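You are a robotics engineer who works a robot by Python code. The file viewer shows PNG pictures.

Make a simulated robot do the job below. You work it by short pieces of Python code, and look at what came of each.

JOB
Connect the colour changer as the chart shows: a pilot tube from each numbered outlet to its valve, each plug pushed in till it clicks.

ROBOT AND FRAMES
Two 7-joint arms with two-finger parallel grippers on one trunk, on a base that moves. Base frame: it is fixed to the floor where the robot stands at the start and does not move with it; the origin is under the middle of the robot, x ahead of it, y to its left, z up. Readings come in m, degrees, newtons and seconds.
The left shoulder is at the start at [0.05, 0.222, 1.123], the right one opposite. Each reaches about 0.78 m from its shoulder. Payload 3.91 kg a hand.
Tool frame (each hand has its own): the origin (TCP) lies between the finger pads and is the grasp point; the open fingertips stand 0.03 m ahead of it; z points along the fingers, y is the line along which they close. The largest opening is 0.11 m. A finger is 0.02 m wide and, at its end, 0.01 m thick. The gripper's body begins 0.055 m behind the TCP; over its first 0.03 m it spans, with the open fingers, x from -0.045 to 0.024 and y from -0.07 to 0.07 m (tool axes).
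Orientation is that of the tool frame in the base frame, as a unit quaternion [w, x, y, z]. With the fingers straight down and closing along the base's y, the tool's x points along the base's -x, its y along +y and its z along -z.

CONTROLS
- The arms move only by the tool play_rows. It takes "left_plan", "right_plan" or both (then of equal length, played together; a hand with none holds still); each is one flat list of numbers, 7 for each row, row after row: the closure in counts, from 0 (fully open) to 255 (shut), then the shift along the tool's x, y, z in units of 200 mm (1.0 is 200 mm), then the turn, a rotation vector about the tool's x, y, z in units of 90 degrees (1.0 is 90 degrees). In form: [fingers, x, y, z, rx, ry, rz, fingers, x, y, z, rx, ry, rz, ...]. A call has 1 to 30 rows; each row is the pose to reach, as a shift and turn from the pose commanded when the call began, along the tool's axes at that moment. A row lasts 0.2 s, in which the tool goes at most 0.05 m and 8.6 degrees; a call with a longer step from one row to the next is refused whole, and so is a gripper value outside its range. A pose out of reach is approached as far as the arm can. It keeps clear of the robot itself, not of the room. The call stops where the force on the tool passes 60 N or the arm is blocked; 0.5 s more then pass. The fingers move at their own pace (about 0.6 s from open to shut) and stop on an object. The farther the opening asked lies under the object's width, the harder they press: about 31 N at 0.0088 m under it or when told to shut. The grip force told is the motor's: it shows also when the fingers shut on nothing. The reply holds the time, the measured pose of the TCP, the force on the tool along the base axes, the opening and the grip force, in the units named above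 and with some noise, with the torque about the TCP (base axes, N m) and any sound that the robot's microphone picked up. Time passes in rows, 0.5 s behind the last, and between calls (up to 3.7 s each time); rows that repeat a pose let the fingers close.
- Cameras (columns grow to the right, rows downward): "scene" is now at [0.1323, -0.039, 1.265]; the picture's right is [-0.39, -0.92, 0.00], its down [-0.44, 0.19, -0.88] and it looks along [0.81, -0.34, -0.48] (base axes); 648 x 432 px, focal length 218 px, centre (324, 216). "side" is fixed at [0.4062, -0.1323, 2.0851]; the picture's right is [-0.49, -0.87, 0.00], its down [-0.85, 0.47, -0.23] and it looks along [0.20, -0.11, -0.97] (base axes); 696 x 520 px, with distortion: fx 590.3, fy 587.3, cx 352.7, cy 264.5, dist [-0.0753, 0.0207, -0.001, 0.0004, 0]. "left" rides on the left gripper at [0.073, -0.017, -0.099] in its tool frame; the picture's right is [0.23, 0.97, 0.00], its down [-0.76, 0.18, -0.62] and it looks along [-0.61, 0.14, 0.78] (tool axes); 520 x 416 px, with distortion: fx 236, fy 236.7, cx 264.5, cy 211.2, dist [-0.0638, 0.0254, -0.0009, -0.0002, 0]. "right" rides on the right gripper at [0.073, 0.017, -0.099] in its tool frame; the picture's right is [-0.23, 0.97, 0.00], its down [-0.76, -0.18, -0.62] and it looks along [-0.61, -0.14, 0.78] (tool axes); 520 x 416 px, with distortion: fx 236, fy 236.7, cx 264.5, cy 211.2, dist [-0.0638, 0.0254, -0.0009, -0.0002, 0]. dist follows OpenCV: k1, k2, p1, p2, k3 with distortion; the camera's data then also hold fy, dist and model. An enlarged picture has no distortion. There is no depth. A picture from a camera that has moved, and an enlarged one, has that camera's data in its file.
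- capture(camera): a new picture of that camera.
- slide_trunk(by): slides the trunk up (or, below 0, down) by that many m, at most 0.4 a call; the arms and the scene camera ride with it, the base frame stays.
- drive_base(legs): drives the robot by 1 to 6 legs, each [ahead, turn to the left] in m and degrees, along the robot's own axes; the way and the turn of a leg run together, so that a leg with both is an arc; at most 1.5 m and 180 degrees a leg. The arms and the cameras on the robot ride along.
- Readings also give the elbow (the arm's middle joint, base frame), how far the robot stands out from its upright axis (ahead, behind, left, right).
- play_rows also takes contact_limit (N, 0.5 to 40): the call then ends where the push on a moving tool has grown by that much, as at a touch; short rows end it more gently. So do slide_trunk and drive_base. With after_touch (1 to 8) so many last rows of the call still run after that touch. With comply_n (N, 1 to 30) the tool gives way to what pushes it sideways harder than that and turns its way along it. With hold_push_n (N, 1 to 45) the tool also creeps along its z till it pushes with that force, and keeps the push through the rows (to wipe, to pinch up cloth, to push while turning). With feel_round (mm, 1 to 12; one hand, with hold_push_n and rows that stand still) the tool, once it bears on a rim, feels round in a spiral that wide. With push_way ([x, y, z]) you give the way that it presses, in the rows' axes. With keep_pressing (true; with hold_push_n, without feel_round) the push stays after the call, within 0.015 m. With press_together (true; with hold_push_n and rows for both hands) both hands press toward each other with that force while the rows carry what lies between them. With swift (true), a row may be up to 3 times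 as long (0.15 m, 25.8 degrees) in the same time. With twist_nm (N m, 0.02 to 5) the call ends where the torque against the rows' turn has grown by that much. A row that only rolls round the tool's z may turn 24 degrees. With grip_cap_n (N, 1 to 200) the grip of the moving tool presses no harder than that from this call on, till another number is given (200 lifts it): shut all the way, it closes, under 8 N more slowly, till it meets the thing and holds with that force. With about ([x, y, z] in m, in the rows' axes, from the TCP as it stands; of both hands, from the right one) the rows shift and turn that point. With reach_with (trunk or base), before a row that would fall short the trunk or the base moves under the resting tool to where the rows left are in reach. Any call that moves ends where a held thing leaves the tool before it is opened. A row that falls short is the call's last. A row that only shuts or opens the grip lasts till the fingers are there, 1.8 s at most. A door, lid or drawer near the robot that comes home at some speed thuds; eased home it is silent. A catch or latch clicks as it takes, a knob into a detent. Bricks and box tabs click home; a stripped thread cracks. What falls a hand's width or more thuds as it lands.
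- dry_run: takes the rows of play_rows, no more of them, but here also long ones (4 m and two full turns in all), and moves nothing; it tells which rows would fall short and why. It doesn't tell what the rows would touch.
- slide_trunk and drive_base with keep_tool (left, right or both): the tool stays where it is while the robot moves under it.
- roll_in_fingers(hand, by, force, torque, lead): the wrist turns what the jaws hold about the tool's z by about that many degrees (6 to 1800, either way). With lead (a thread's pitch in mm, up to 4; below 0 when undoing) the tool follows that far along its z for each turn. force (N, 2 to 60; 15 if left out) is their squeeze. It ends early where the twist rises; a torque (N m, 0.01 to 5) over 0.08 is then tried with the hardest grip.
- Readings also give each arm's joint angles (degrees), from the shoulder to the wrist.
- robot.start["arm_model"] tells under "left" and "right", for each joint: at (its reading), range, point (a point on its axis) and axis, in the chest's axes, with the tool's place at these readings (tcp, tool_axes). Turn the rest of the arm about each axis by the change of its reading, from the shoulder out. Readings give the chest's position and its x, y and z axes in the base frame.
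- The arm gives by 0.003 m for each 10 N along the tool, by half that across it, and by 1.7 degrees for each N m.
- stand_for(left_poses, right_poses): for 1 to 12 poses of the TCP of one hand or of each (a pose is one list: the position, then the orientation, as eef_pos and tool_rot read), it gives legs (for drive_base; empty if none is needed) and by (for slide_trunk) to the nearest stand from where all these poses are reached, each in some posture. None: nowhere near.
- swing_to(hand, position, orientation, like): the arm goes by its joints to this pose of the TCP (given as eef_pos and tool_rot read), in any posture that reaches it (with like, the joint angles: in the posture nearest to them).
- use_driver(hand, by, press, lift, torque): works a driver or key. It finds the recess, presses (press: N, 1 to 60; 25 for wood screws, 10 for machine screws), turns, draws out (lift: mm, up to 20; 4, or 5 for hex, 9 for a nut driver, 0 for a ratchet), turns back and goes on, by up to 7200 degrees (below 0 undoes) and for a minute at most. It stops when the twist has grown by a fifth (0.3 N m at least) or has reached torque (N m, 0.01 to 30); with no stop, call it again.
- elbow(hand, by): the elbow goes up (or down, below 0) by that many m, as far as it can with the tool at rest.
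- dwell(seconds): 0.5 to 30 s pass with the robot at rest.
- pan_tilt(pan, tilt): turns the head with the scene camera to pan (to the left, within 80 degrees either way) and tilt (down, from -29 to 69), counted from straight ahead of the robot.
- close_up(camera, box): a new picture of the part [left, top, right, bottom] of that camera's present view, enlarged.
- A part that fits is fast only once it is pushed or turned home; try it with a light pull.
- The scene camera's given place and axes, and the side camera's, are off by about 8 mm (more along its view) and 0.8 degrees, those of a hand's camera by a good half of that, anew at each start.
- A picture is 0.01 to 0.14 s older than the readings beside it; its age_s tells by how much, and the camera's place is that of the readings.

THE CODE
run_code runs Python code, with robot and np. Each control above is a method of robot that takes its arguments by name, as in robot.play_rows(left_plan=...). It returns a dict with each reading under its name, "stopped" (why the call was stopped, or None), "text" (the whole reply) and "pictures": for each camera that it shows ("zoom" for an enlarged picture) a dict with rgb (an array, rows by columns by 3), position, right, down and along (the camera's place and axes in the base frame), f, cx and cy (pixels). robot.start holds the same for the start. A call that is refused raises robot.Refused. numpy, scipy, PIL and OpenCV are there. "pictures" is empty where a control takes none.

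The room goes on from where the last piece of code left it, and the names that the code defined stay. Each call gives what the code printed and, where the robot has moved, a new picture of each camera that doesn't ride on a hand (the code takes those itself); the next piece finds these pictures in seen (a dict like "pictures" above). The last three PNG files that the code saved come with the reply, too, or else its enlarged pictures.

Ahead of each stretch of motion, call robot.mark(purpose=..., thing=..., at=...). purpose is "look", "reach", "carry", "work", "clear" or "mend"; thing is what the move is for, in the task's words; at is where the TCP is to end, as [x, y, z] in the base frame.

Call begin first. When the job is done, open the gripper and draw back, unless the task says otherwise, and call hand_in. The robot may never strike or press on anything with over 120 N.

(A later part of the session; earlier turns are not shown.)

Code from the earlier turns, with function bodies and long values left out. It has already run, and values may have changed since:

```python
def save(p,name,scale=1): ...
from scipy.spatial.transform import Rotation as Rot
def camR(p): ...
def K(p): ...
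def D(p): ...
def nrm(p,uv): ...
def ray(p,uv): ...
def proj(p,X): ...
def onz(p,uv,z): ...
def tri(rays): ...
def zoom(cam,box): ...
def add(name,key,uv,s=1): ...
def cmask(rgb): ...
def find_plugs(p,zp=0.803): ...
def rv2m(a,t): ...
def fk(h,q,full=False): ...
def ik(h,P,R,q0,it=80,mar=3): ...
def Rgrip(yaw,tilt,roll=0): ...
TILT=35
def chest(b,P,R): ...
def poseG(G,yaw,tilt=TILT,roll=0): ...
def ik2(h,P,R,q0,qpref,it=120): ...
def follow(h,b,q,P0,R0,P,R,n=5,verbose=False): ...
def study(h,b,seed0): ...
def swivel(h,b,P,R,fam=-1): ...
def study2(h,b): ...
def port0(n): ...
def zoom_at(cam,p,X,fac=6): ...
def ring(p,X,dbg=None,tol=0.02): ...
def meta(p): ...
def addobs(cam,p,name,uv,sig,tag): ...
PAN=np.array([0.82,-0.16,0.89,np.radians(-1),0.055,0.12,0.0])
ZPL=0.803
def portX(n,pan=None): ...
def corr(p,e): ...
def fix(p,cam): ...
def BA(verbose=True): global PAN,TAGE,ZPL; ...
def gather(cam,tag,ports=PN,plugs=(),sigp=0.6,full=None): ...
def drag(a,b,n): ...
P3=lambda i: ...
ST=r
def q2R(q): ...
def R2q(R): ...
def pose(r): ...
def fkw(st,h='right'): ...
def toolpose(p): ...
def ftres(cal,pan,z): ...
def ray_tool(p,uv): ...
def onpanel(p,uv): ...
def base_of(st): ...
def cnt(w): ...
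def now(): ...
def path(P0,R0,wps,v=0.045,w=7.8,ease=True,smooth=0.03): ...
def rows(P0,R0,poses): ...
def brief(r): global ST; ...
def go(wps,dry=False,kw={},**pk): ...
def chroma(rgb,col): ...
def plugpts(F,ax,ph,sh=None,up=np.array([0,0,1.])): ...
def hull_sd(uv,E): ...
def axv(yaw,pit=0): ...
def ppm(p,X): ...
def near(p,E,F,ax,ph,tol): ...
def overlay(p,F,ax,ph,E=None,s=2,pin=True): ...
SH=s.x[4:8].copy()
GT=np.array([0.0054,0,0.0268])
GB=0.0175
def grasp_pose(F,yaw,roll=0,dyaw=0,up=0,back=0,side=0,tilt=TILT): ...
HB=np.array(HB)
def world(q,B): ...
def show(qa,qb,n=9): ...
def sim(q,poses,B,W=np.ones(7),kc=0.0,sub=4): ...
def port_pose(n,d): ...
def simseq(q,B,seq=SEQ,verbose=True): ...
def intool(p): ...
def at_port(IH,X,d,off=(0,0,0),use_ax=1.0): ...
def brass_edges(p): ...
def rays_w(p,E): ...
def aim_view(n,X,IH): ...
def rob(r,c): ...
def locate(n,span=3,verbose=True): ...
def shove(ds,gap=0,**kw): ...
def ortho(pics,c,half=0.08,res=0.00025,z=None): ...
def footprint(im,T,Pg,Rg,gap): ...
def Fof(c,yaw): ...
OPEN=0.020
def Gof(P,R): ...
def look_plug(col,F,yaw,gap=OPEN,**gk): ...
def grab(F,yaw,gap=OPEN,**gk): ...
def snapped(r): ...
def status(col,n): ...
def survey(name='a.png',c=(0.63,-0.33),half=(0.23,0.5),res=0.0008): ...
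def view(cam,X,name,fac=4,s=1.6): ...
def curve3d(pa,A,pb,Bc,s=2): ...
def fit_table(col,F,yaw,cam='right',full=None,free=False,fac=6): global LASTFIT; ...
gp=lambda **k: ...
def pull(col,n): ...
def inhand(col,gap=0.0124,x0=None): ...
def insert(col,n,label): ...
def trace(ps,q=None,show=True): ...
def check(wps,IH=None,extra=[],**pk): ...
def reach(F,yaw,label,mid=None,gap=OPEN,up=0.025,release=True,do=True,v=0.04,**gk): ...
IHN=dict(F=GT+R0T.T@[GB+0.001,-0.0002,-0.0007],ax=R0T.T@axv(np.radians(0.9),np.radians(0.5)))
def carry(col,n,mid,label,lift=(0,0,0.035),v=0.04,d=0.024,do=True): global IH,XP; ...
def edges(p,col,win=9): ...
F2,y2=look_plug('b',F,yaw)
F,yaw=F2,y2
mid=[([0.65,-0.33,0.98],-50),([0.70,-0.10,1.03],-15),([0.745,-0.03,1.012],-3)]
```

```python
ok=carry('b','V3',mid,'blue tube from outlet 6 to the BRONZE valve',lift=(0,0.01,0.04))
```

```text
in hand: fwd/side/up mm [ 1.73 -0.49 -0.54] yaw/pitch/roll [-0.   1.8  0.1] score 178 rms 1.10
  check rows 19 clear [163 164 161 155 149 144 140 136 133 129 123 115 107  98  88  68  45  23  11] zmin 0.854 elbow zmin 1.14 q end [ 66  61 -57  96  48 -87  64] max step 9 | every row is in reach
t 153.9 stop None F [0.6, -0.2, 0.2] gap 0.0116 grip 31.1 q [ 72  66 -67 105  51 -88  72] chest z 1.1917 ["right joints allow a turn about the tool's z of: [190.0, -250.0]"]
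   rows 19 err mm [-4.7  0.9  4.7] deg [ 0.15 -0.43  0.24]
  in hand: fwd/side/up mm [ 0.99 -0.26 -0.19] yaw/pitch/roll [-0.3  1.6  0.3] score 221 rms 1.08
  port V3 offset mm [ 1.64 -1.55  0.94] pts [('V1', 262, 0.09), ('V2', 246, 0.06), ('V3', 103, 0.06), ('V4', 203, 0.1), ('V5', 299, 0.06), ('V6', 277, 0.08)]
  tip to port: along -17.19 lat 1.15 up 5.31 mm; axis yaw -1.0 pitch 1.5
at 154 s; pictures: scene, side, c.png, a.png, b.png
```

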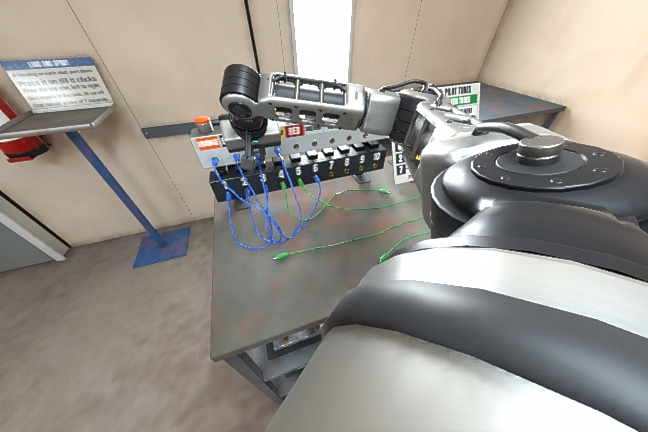

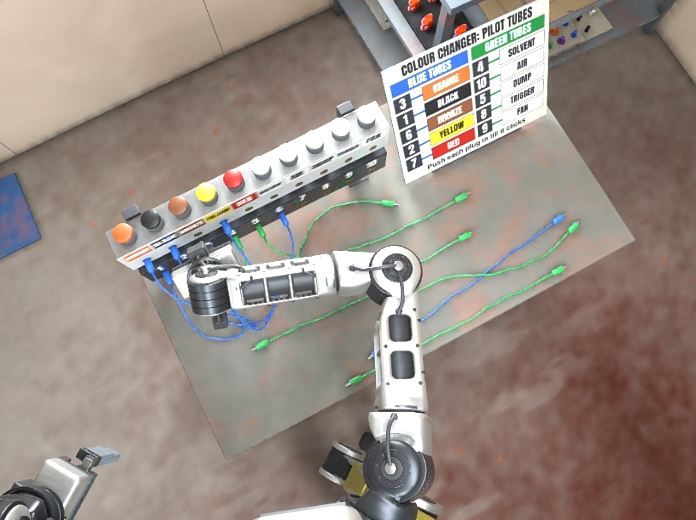

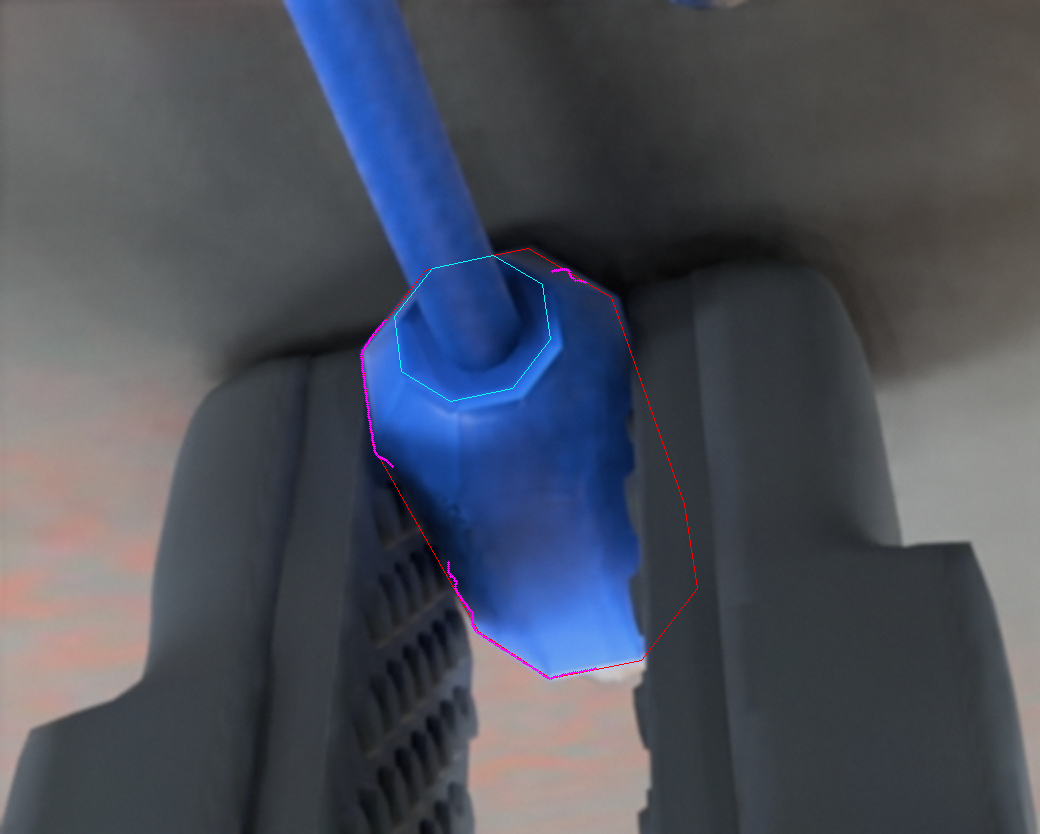

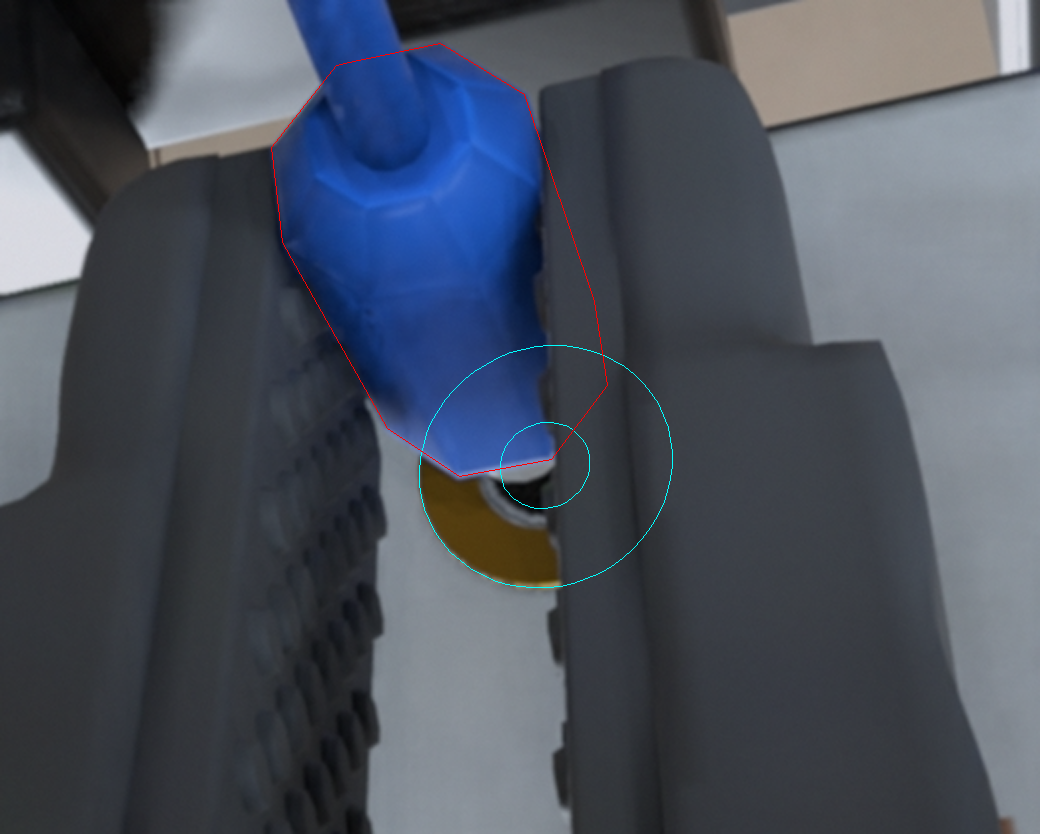

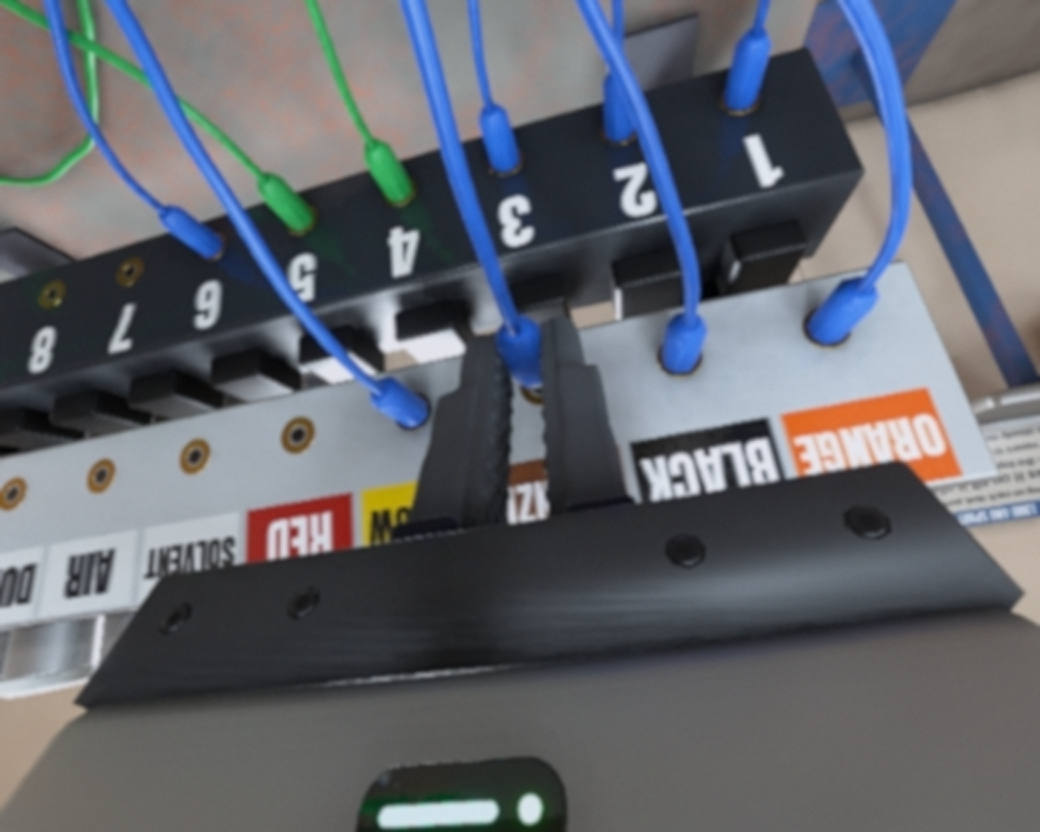

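```python
r=insert('b','V3','blue plug into the BRONZE valve')
if snapped(r): r=pull('b','V3')
survey('b.png');
```

```text
t 156.4 stop None F [-15.0, -2.2, 0.0] gap 0.0116 grip 31.3 q [ 72  63 -66  95  53 -85  64] chest z 1.1925 ["right joints allow a turn about the tool's z of: [190.0, -240.0]", 'heard: snap']
  in hand: fwd/side/up mm [ 1.09 -0.29 -0.3 ] yaw/pitch/roll [-0.1  2.1  0.3] score 232 rms 1.03
  tip to port: along 12.22 lat 0.18 up -0.22 mm; axis yaw 0.1 pitch -0.6
t 157.3 stop None F [3.0, -1.1, 2.0] gap 0.0116 grip 30.8 q [ 72  63 -66  96  52 -84  66] chest z 1.1921 ['right_mean force: [1.55, -0.54, 1.24]', "right joints allow a turn about the tool's z of: [110.0, -240.0]"]
  in hand: fwd/side/up mm [ 1.01 -0.27 -0.24] yaw/pitch/roll [-0.1  2.2  0.2] score 229 rms 1.07
  tip to port: along 12.13 lat 0.20 up -0.02 mm; axis yaw 0.0 pitch 0.6
   g [ 0.75  -0.407] yaw -126 area 411
   g [ 0.681 -0.558] yaw -88 area 430
   b [ 0.673 -0.002] yaw -162 area 461
   g [ 0.604 -0.016] yaw 89 area 439
   g [ 0.599 -0.518] yaw -90 area 424
   b [ 0.531 -0.723] yaw -83 area 424
   g [ 0.498 -0.742] yaw -74 area 450
   g [ 0.442 -0.154] yaw 89 area 437
at 157 s; pictures: scene, side, a.png, b.png
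```

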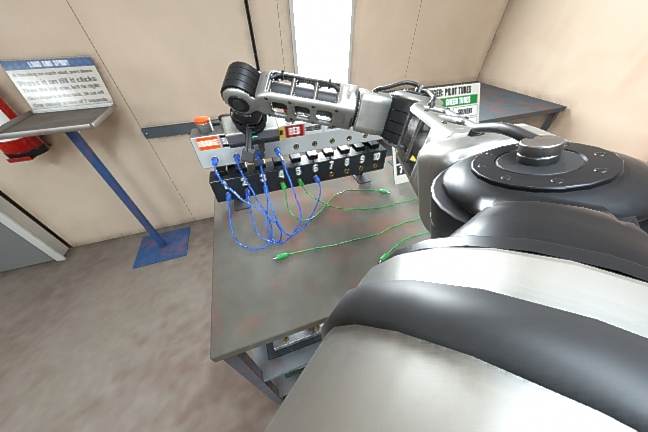

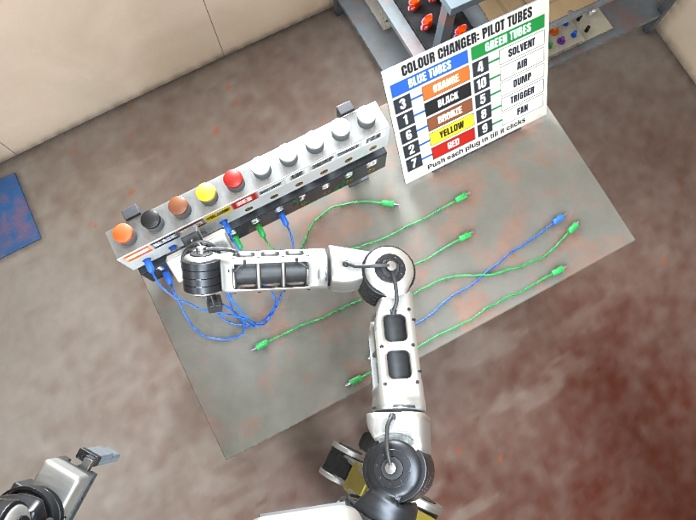

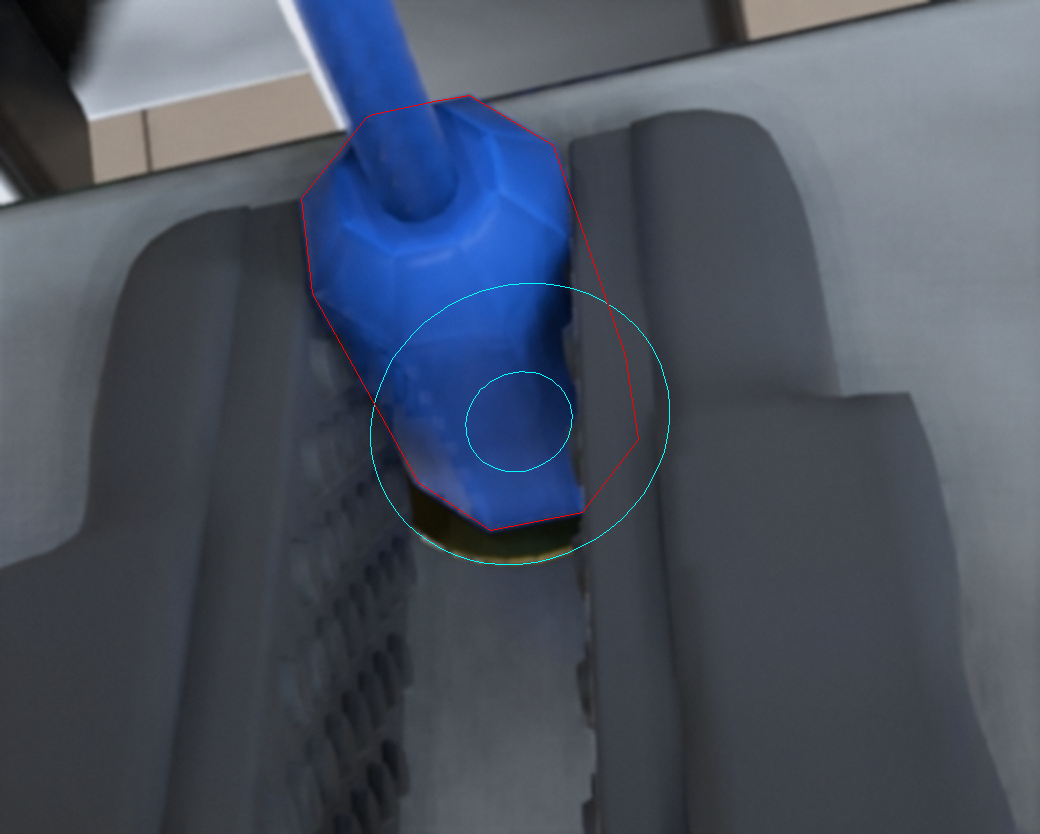

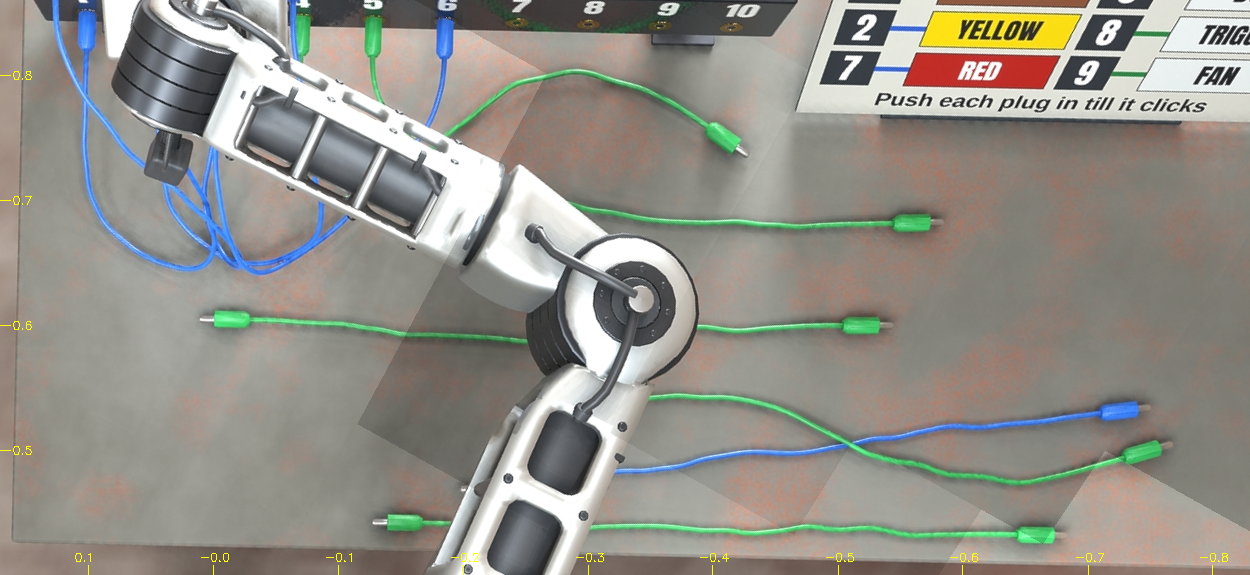

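```python
F,yaw,im=fit_table('g',Fof((0.750,-0.407),-126),-126,cam='side');save(im,'a.png')
print(GB,GT,TILT,SH)
G0=F-GB*axv(np.radians(yaw));print('G0',G0)
NAX=axv(PAN[3])
for hy in(-88,-92,-96,-100):
  for rl in(0,-4,4):
    Pg,Rg=poseG([0.744,G0[1]+0.001,ZPL+0.002],hy,TILT,rl)
    H=Pg+HB@Rg.T;W=Pg-0.19*Rg[:,2]
    tips=np.array([Pg+Rg@[.01,s*.033,.03] for s in(1,-1)])
    print(hy,rl,'body clear %.1f'%(1e3*(-(H-PAN[:3])@NAX).min()),'wrist centre clear %.1f'%(1e3*-(W-PAN[:3])@NAX),W.round(3),'tips z',tips[:,2].round(4))
sd=fix(robot.capture(camera='side')['pictures']['side'],'side')
p=fix(zoom_at('side',sd,G0+[0.01,0.02,0],6),'side');o,T=ortho([p],G0+[0.01,0.02,0],0.07,res=0.0002,z=ZPL)
footprint(o,T,*poseG([0.744,G0[1]+0.001,ZPL+0.002],-94,TILT,0),0.046);save(o,'b.png')
view('scene',[0.79,-0.33,0.88],'c.png',5);
```

```text
fit side F [ 0.7414 -0.4186  0.8249] yaw -125.3 pitch -0.0 roll -0.0 n 183 rms 0.34
0.0175 [0.0054 0.     0.0268] 35 [0.0062 0.0235 0.0044 0.0036]
G0 [ 0.7515 -0.4043  0.8249]
-88 0 body clear 10.7 wrist centre clear 76.3 [ 0.74  -0.283  1.008] tips z [0.8216 0.8216]
-88 -4 body clear 3.5 wrist centre clear 63.7 [ 0.752 -0.283  1.007] tips z [0.8194 0.824 ]
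-88 4 body clear 16.7 wrist centre clear 88.8 [ 0.727 -0.284  1.007] tips z [0.824  0.8194]
-92 0 body clear 8.2 wrist centre clear 67.9 [ 0.748 -0.283  1.008] tips z [0.8216 0.8216]
-92 -4 body clear -0.5 wrist centre clear 55.3 [ 0.761 -0.284  1.007] tips z [0.8194 0.824 ]
-92 4 body clear 12.7 wrist centre clear 80.5 [ 0.736 -0.283  1.007] tips z [0.824  0.8194]
-96 0 body clear 1.7 wrist centre clear 59.5 [ 0.757 -0.284  1.008] tips z [0.8216 0.8216]
-96 -4 body clear -5.5 wrist centre clear 47.0 [ 0.769 -0.285  1.007] tips z [0.8194 0.824 ]
-96 4 body clear 8.6 wrist centre clear 72.1 [ 0.744 -0.283  1.007] tips z [0.824  0.8194]
-100 0 body clear -4.5 wrist centre clear 51.2 [ 0.765 -0.285  1.008] tips z [0.8216 0.8216]
-100 -4 body clear -11.7 wrist centre clear 38.8 [ 0.777 -0.287  1.007] tips z [0.8194 0.824 ]
-100 4 body clear 2.9 wrist centre clear 63.7 [ 0.752 -0.283  1.007] tips z [0.824  0.8194]
at 157 s; pictures: a.png, b.png, c.png
```

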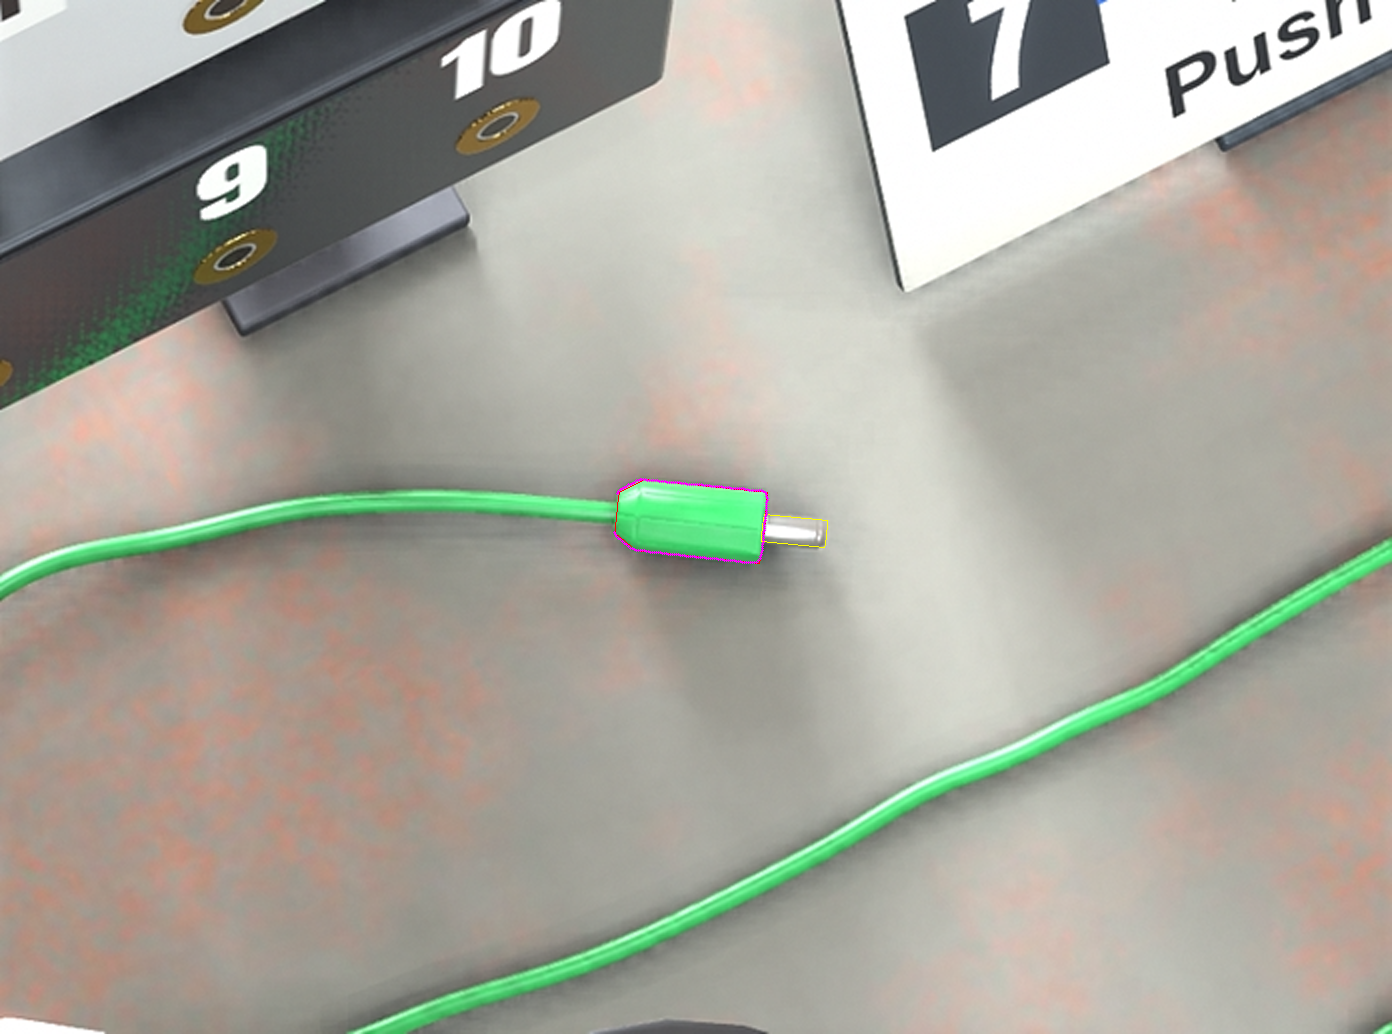

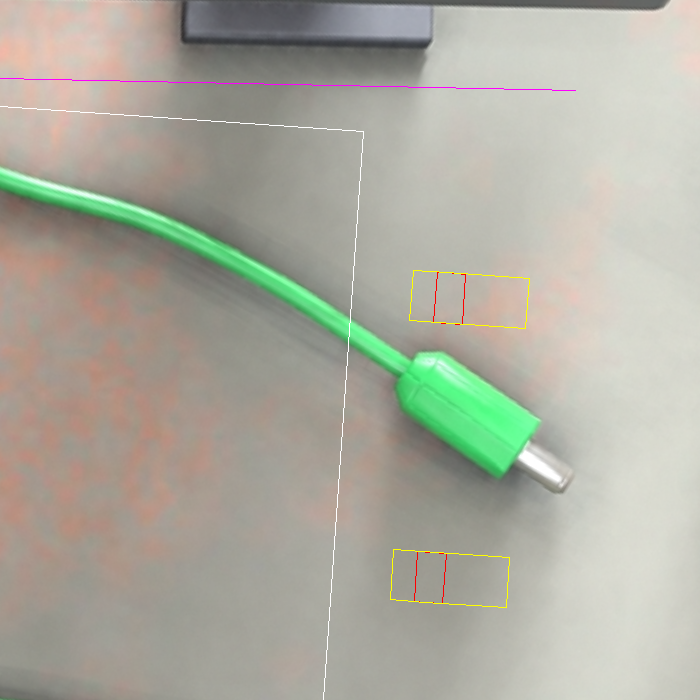

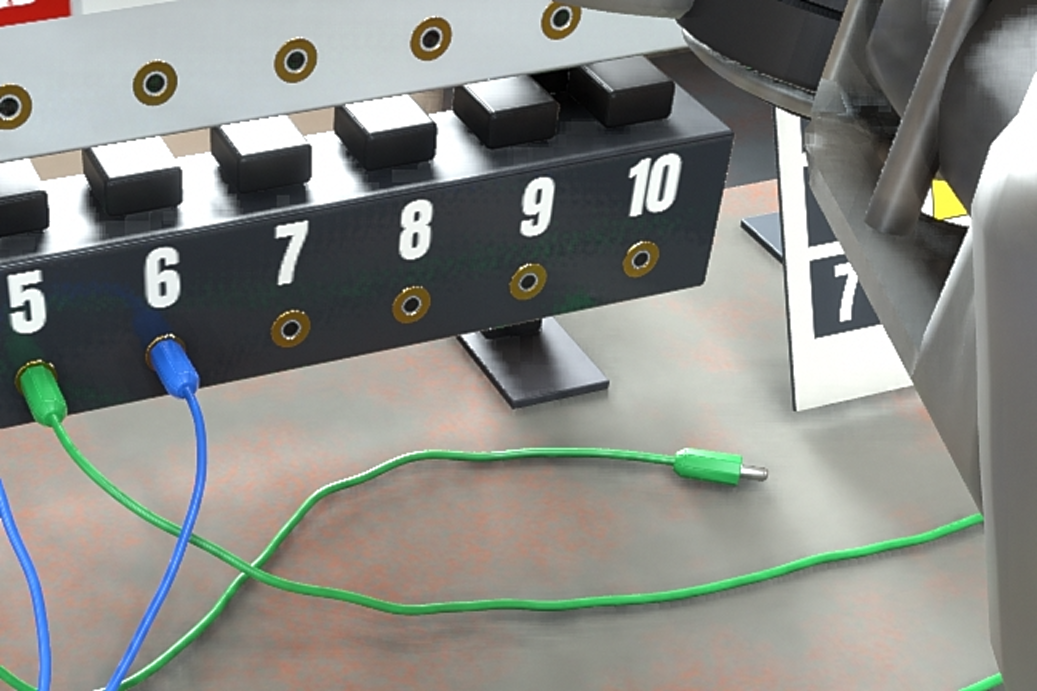

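```python
P,R,_=now();NAX=axv(PAN[3]);GW=0.046
Gt=np.array([0.742,-0.406,ZPL]);hy=-92
Pg,Rg=poseG(Gt,hy);Pp,Rp=poseG(Gt+[-0.002,0,0.025],hy)
for mid in ([([0.725,-0.14,1.04],-22),([0.705,-0.33,0.965],-66),([0.728,-0.40,0.885],-88)],[([0.72,-0.16,1.03],-15),([0.70,-0.35,0.95],-55),([0.725,-0.405,0.885],-85)]):
    wps=[(P-NAX*0.028+[0,0,0.032],R,OPEN)]+[(*poseG(m[0],m[1]),g) for m,g in zip(mid,(OPEN,GW,GW))]+[(Pp,Rp,GW)]
    check(wps,extra=[(Pg,Rg,GW)],v=0.04,w=7.8)
    ps=path(P,R,wps,v=0.04,w=7.8);t=trace(ps+[(Pg,Rg,GW)],show=False)
    print([int(1e3*-(world(x[0],base_of(ST))[2][5]-PAN[:3])@NAX) for x in t])
    print(t[-1][0].round(),t[-1][1].round(2))
```

```text
check rows 16 clear [10 26 41 54 67 72 72 74 72 68 64 52 39 27 18 12] zmin 0.845 elbow zmin 1.14 q end [ 47  79 -76  64  62 -77 122] max step 11 | every row is in reach
[139, 155, 173, 188, 201, 203, 198, 191, 183, 173, 162, 141, 117, 93, 78, 71, 69]
[ 47.  79. -76.  64.  62. -77. 122.] [ 0.5  -0.34  1.14]
  check rows 17 clear [10 26 41 54 67 78 79 80 81 83 78 66 54 42 30 19 12] zmin 0.845 elbow zmin 1.14 q end [ 49  79 -78  64  62 -77 122] max step 9 | every row is in reach
[139, 155, 173, 188, 202, 213, 212, 208, 202, 195, 185, 167, 146, 124, 100, 81, 71, 69]
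[ 49.  79. -78.  64.  62. -77. 122.] [ 0.5  -0.34  1.14]
at 157 s; pictures: scene, side
```

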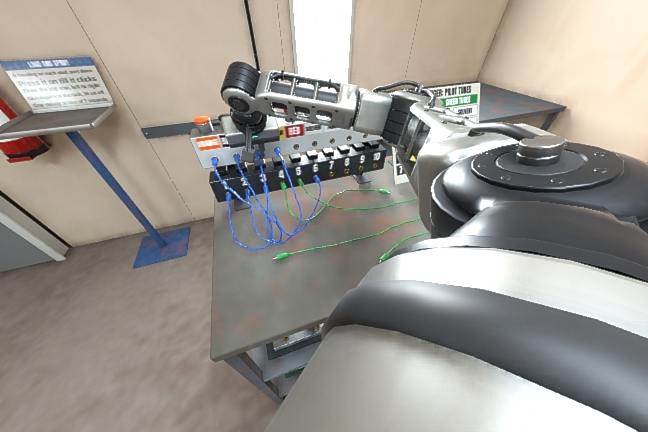

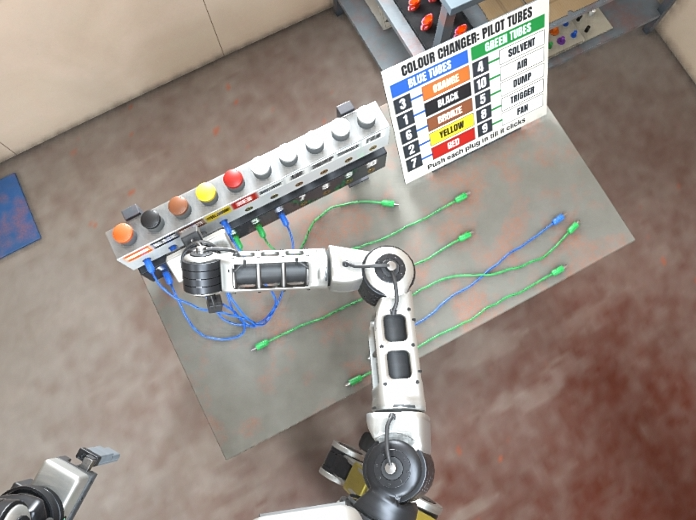

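```python
P,R,_=now()
Pp,Rp=poseG(Gt+[-0.009,0,0.03],hy)
mid=[([0.725,-0.14,1.04],-22),([0.703,-0.33,0.965],-64),([0.722,-0.40,0.89],-87)]
mk=lambda P,R:[(P-NAX*0.028+[0,0,0.032],R,OPEN)]+[(*poseG(m[0],m[1]),g) for m,g in zip(mid,(OPEN,GW,GW))]+[(Pp,Rp,GW)]
wps=mk(P,R)
if check(wps,extra=[(Pg,Rg,GW)],v=0.04,w=7.8):
    robot.mark(purpose='clear',thing='plug just clicked in',at=[float(x) for x in wps[0][0]])
    brief(robot.play_rows(right_plan=rows(P,R,[(P,R,OPEN)])))
    robot.mark(purpose='reach',thing='free green plug of the tube from outlet 4',at=[float(x) for x in Pg])
    r=go(wps,v=0.04,w=7.8)
    P,R,pc=now();F,yaw,im=fit_table('g',F,yaw,full=pc,free=True)
    G0=F-GB*axv(np.radians(yaw));print('G0',G0,'G',Gof(P,R))
    p=fix(zoom_at('right',fix(pc,'right'),G0,3),'right');o,T=ortho([p],G0,0.05,res=0.00015,z=F[2]-0.002);footprint(o,T,Pg,Rg,GW);save(o,'a.png')
    view('side',[0.78,-0.32,0.98],'b.png',4);save(pc,'c.png',2)
```

```text
check rows 16 clear [10 26 41 53 66 72 73 75 75 71 67 55 44 33 25 19] zmin 0.850 elbow zmin 1.14 q end [ 47  79 -76  64  62 -77 122] max step 10 | every row is in reach
t 157.9 stop None F [-0.3, 0.3, -0.3] gap 0.0202 grip 0.0 q [ 72  63 -66  96  52 -85  66] chest z 1.1921 ['right_mean force: [1.78, -0.22, 0.75]', "right joints allow a turn about the tool's z of: [110.0, -240.0]"]
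t 161.7 stop None F [-0.9, 0.0, 0.9] gap 0.0464 grip 0.1 q [ 50  83 -77  71  62 -80 123] chest z 1.1921 ["right joints allow a turn about the tool's z of: [50.0, -290.0]"]
   rows 16 err mm [4.1 1.  0.1] deg [-0.03 -0.38 -0.05]
  fit right F [ 0.7413 -0.421   0.8259] yaw -125.7 pitch 0.2 roll -0.3 n 524 rms 0.46
G0 [ 0.7515 -0.4068  0.8259] G [ 0.7373 -0.405   0.855 ]
at 162 s; pictures: scene, side, a.png, b.png, c.png
```

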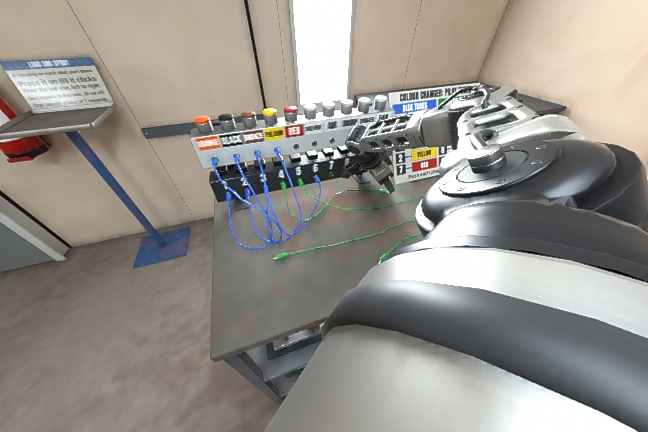

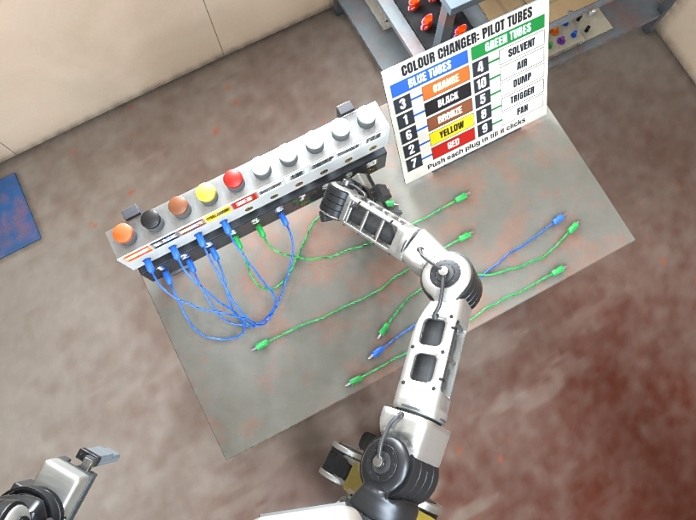

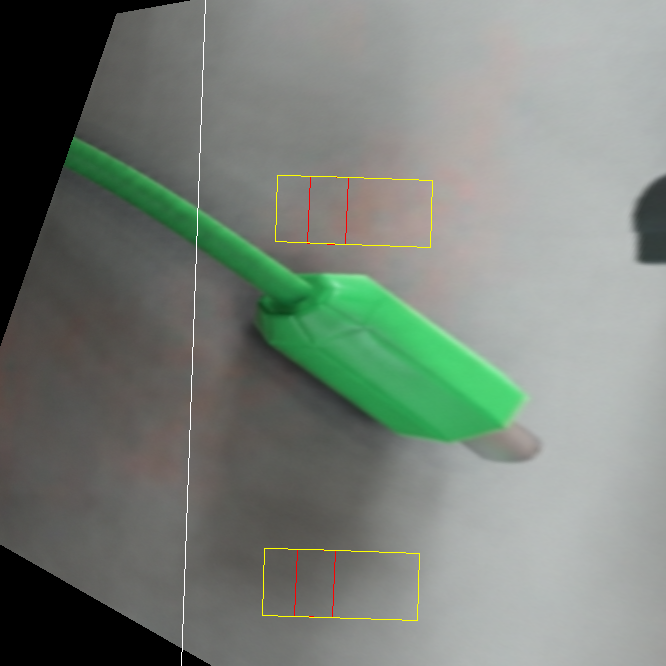

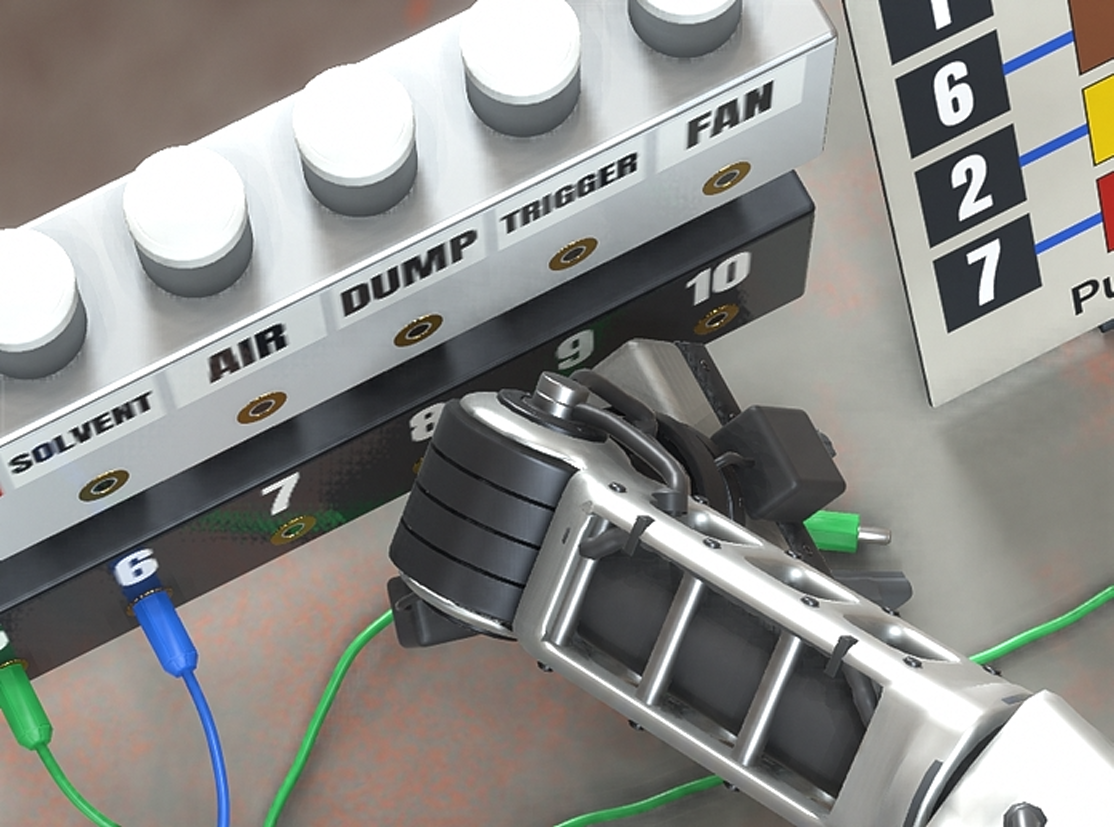

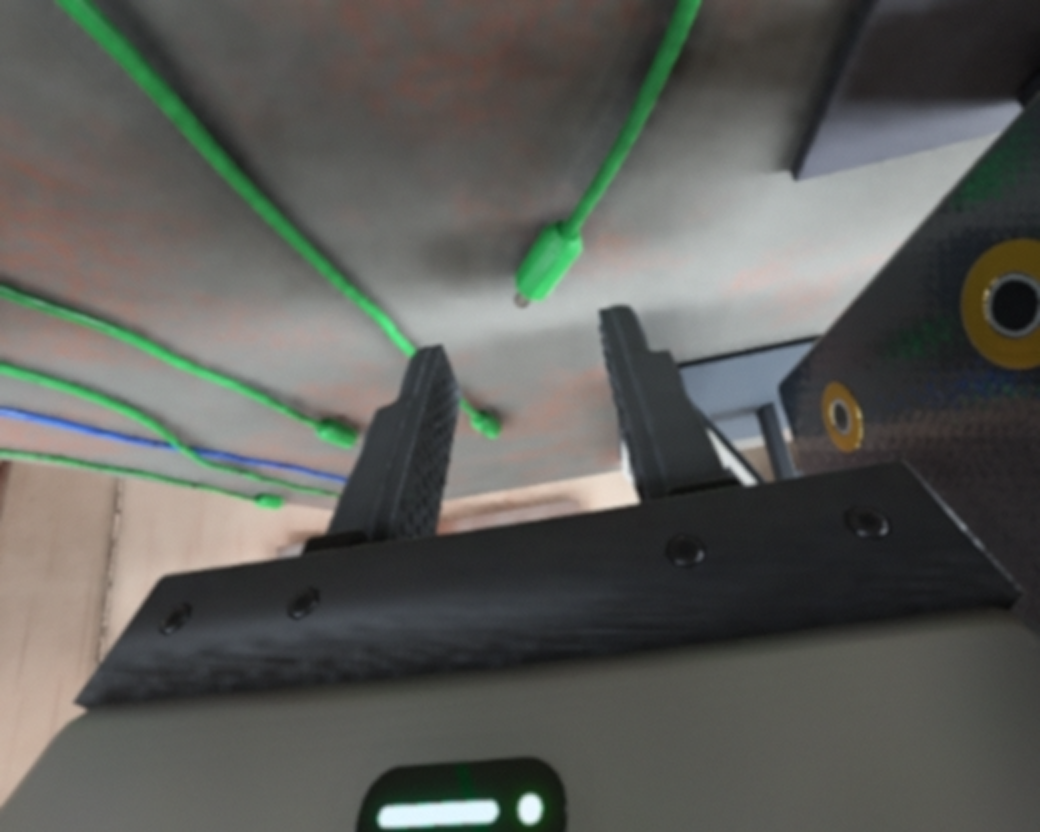

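```python
Gt=np.array([0.742,G0[1]-0.0015,G0[2]+0.0005]);Pg,Rg=poseG(Gt,hy)
P,R,_=now()
ps=path(P,R,[(Pg+[0,0,0.016],Rg,GW),(Pg,Rg,GW)],v=0.012,w=4)+[(Pg,Rg,g) for g in(0.039,0.033,0.027,0.021,0.016,0.016)]
r=brief(robot.play_rows(right_plan=rows(P,R,ps)))
P,R,pc=now();print('G',Gof(P,R))
I=inhand('g',gap=0.016);save(I['im'],'a.png')
F,yaw,im=fit_table('g',Gt+GB*axv(np.radians(-97)),-97,full=pc,free=True);save(im,'b.png');print('G0',F-GB*axv(np.radians(yaw)));save(pc,'c.png',2)
```

```text
t 165.3 stop None F [-0.2, 0.1, 1.4] gap 0.0165 grip 0.0 q [ 52  79 -82  64  64 -75 122] chest z 1.1938 ['right_mean force: [0.12, 0.07, 0.0]', "right joints allow a turn about the tool's z of: [50.0, -290.0]"]
G [ 0.7413 -0.4088  0.8257]
  in hand: fwd/side/up mm [ 1.87 -0.18 -0.29] yaw/pitch/roll [0.9 0.9 1.7] score 15 rms 2.25
  fit right F [ 0.7342 -0.4359  0.8244] yaw -111.6 pitch 0.8 roll 2.0 n 404 rms 1.66
G0 [ 0.7406 -0.4197  0.8244]
at 165 s; pictures: scene, side, a.png, b.png, c.png
```

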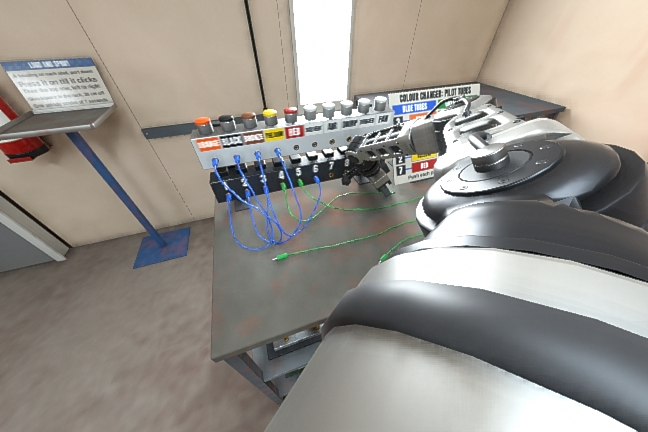

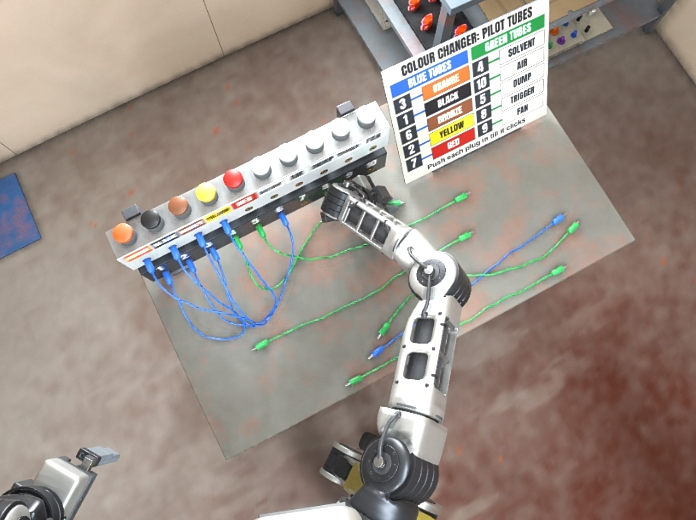

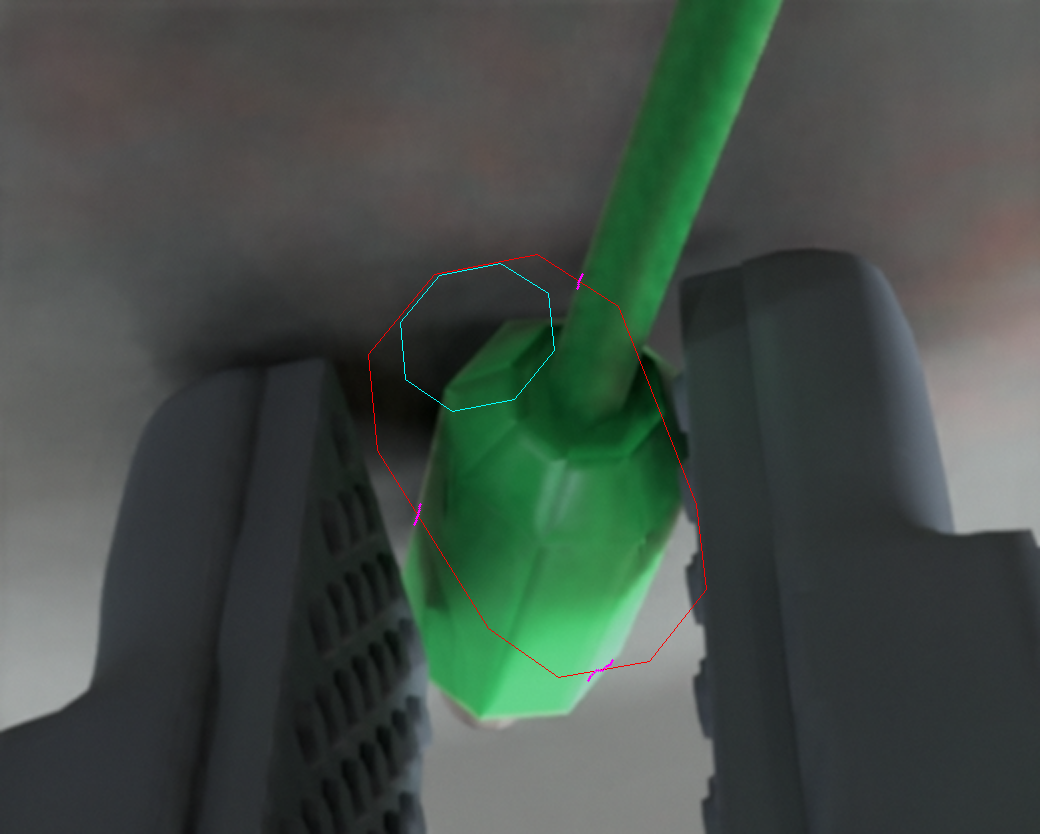

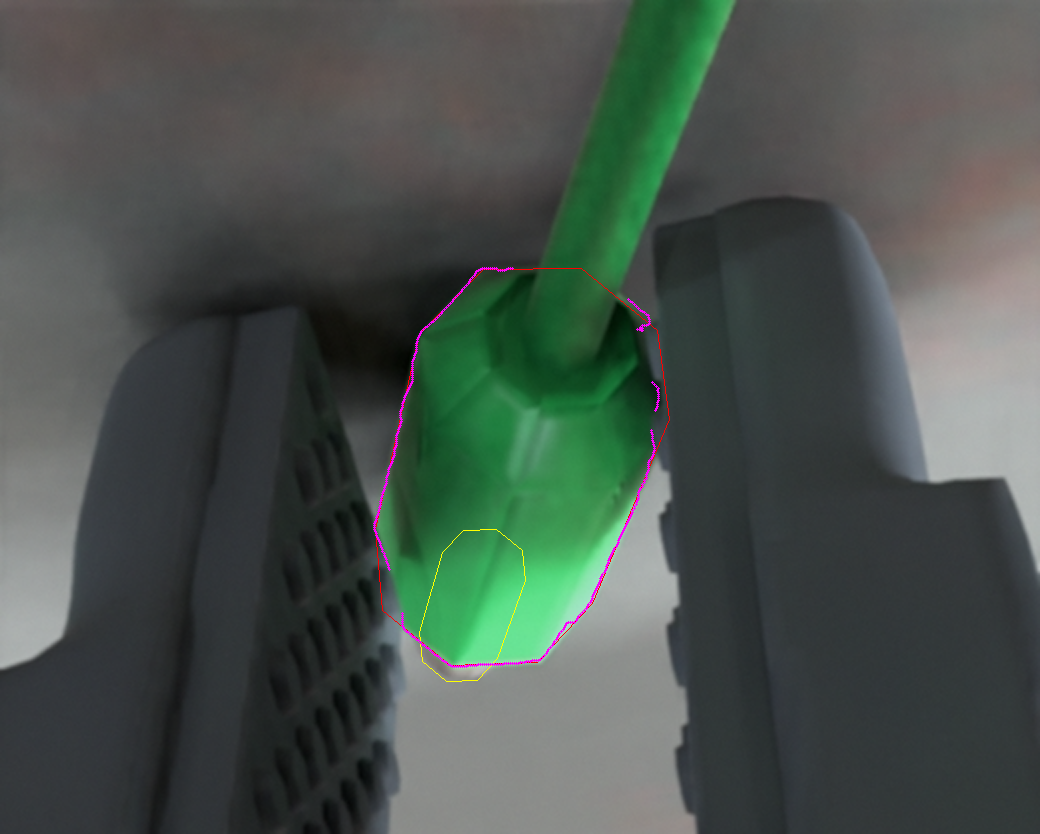

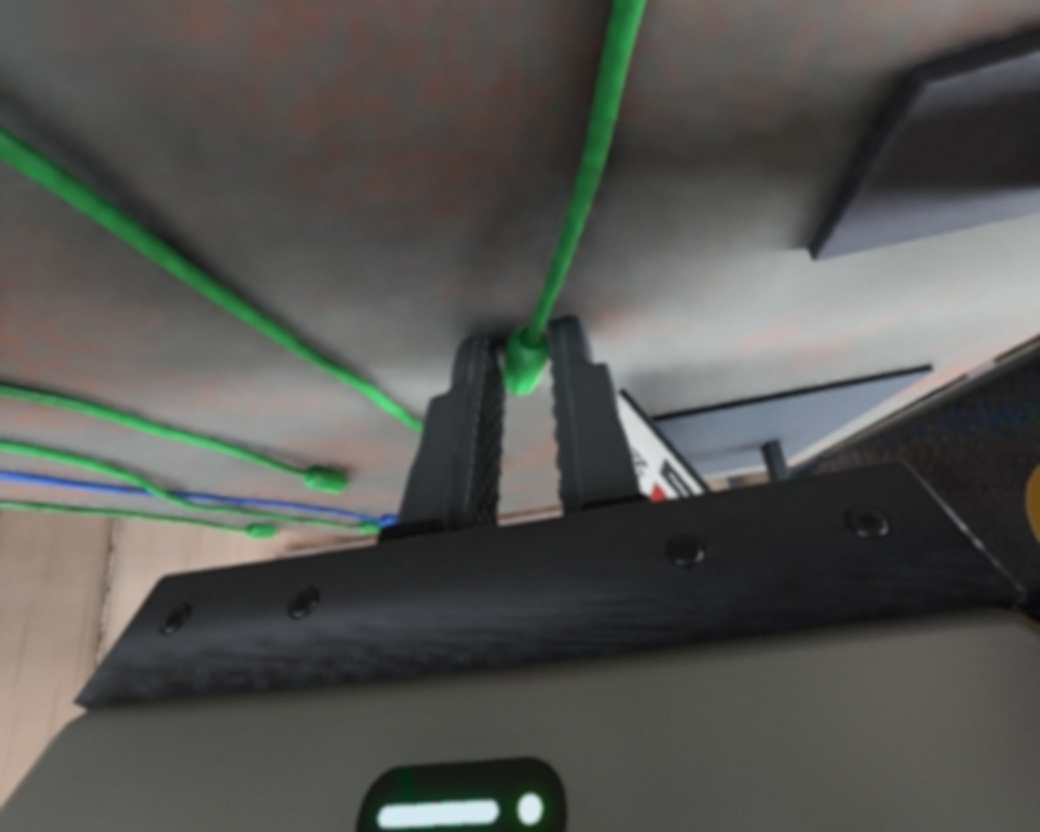

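```python
G0=F-GB*axv(np.radians(yaw));hy=-94
Gt=np.array([0.7402,G0[1]-0.002,0.8258]);Pg,Rg=poseG(Gt,hy);P,R,_=now()
robot.mark(purpose='reach',thing='free green plug of the tube from outlet 4',at=[float(x) for x in Pg])
Rm=Rot.from_matrix([R,Rg]).mean().as_matrix()
ps=[(P+(Pg-P)*0.1+[0,0,0.0005],R,0.023),(P+(Pg-P)*0.55+[0,0,0.0008],Rm,0.023),(Pg,Rg,0.023)]
r=brief(robot.play_rows(right_plan=rows(P,R,ps)))
P,R,pc=now();print('G',Gof(P,R))
F,yaw,im=fit_table('g',F,yaw,full=pc,free=True);save(im,'b.png');print('G0',F-GB*axv(np.radians(yaw)))
```

```text
t 166.4 stop None F [-0.3, 0.0, -0.2] gap 0.0235 grip 0.0 q [ 51  79 -82  62  65 -75 121] chest z 1.1938 ["right joints allow a turn about the tool's z of: [50.0, -290.0]"]
G [ 0.7405 -0.4211  0.8264]
  fit right F [ 0.7356 -0.4353  0.8251] yaw -112.4 pitch 1.1 roll -0.5 n 505 rms 0.58
G0 [ 0.7423 -0.4191  0.8251]
at 166 s; pictures: scene, side, b.png
```

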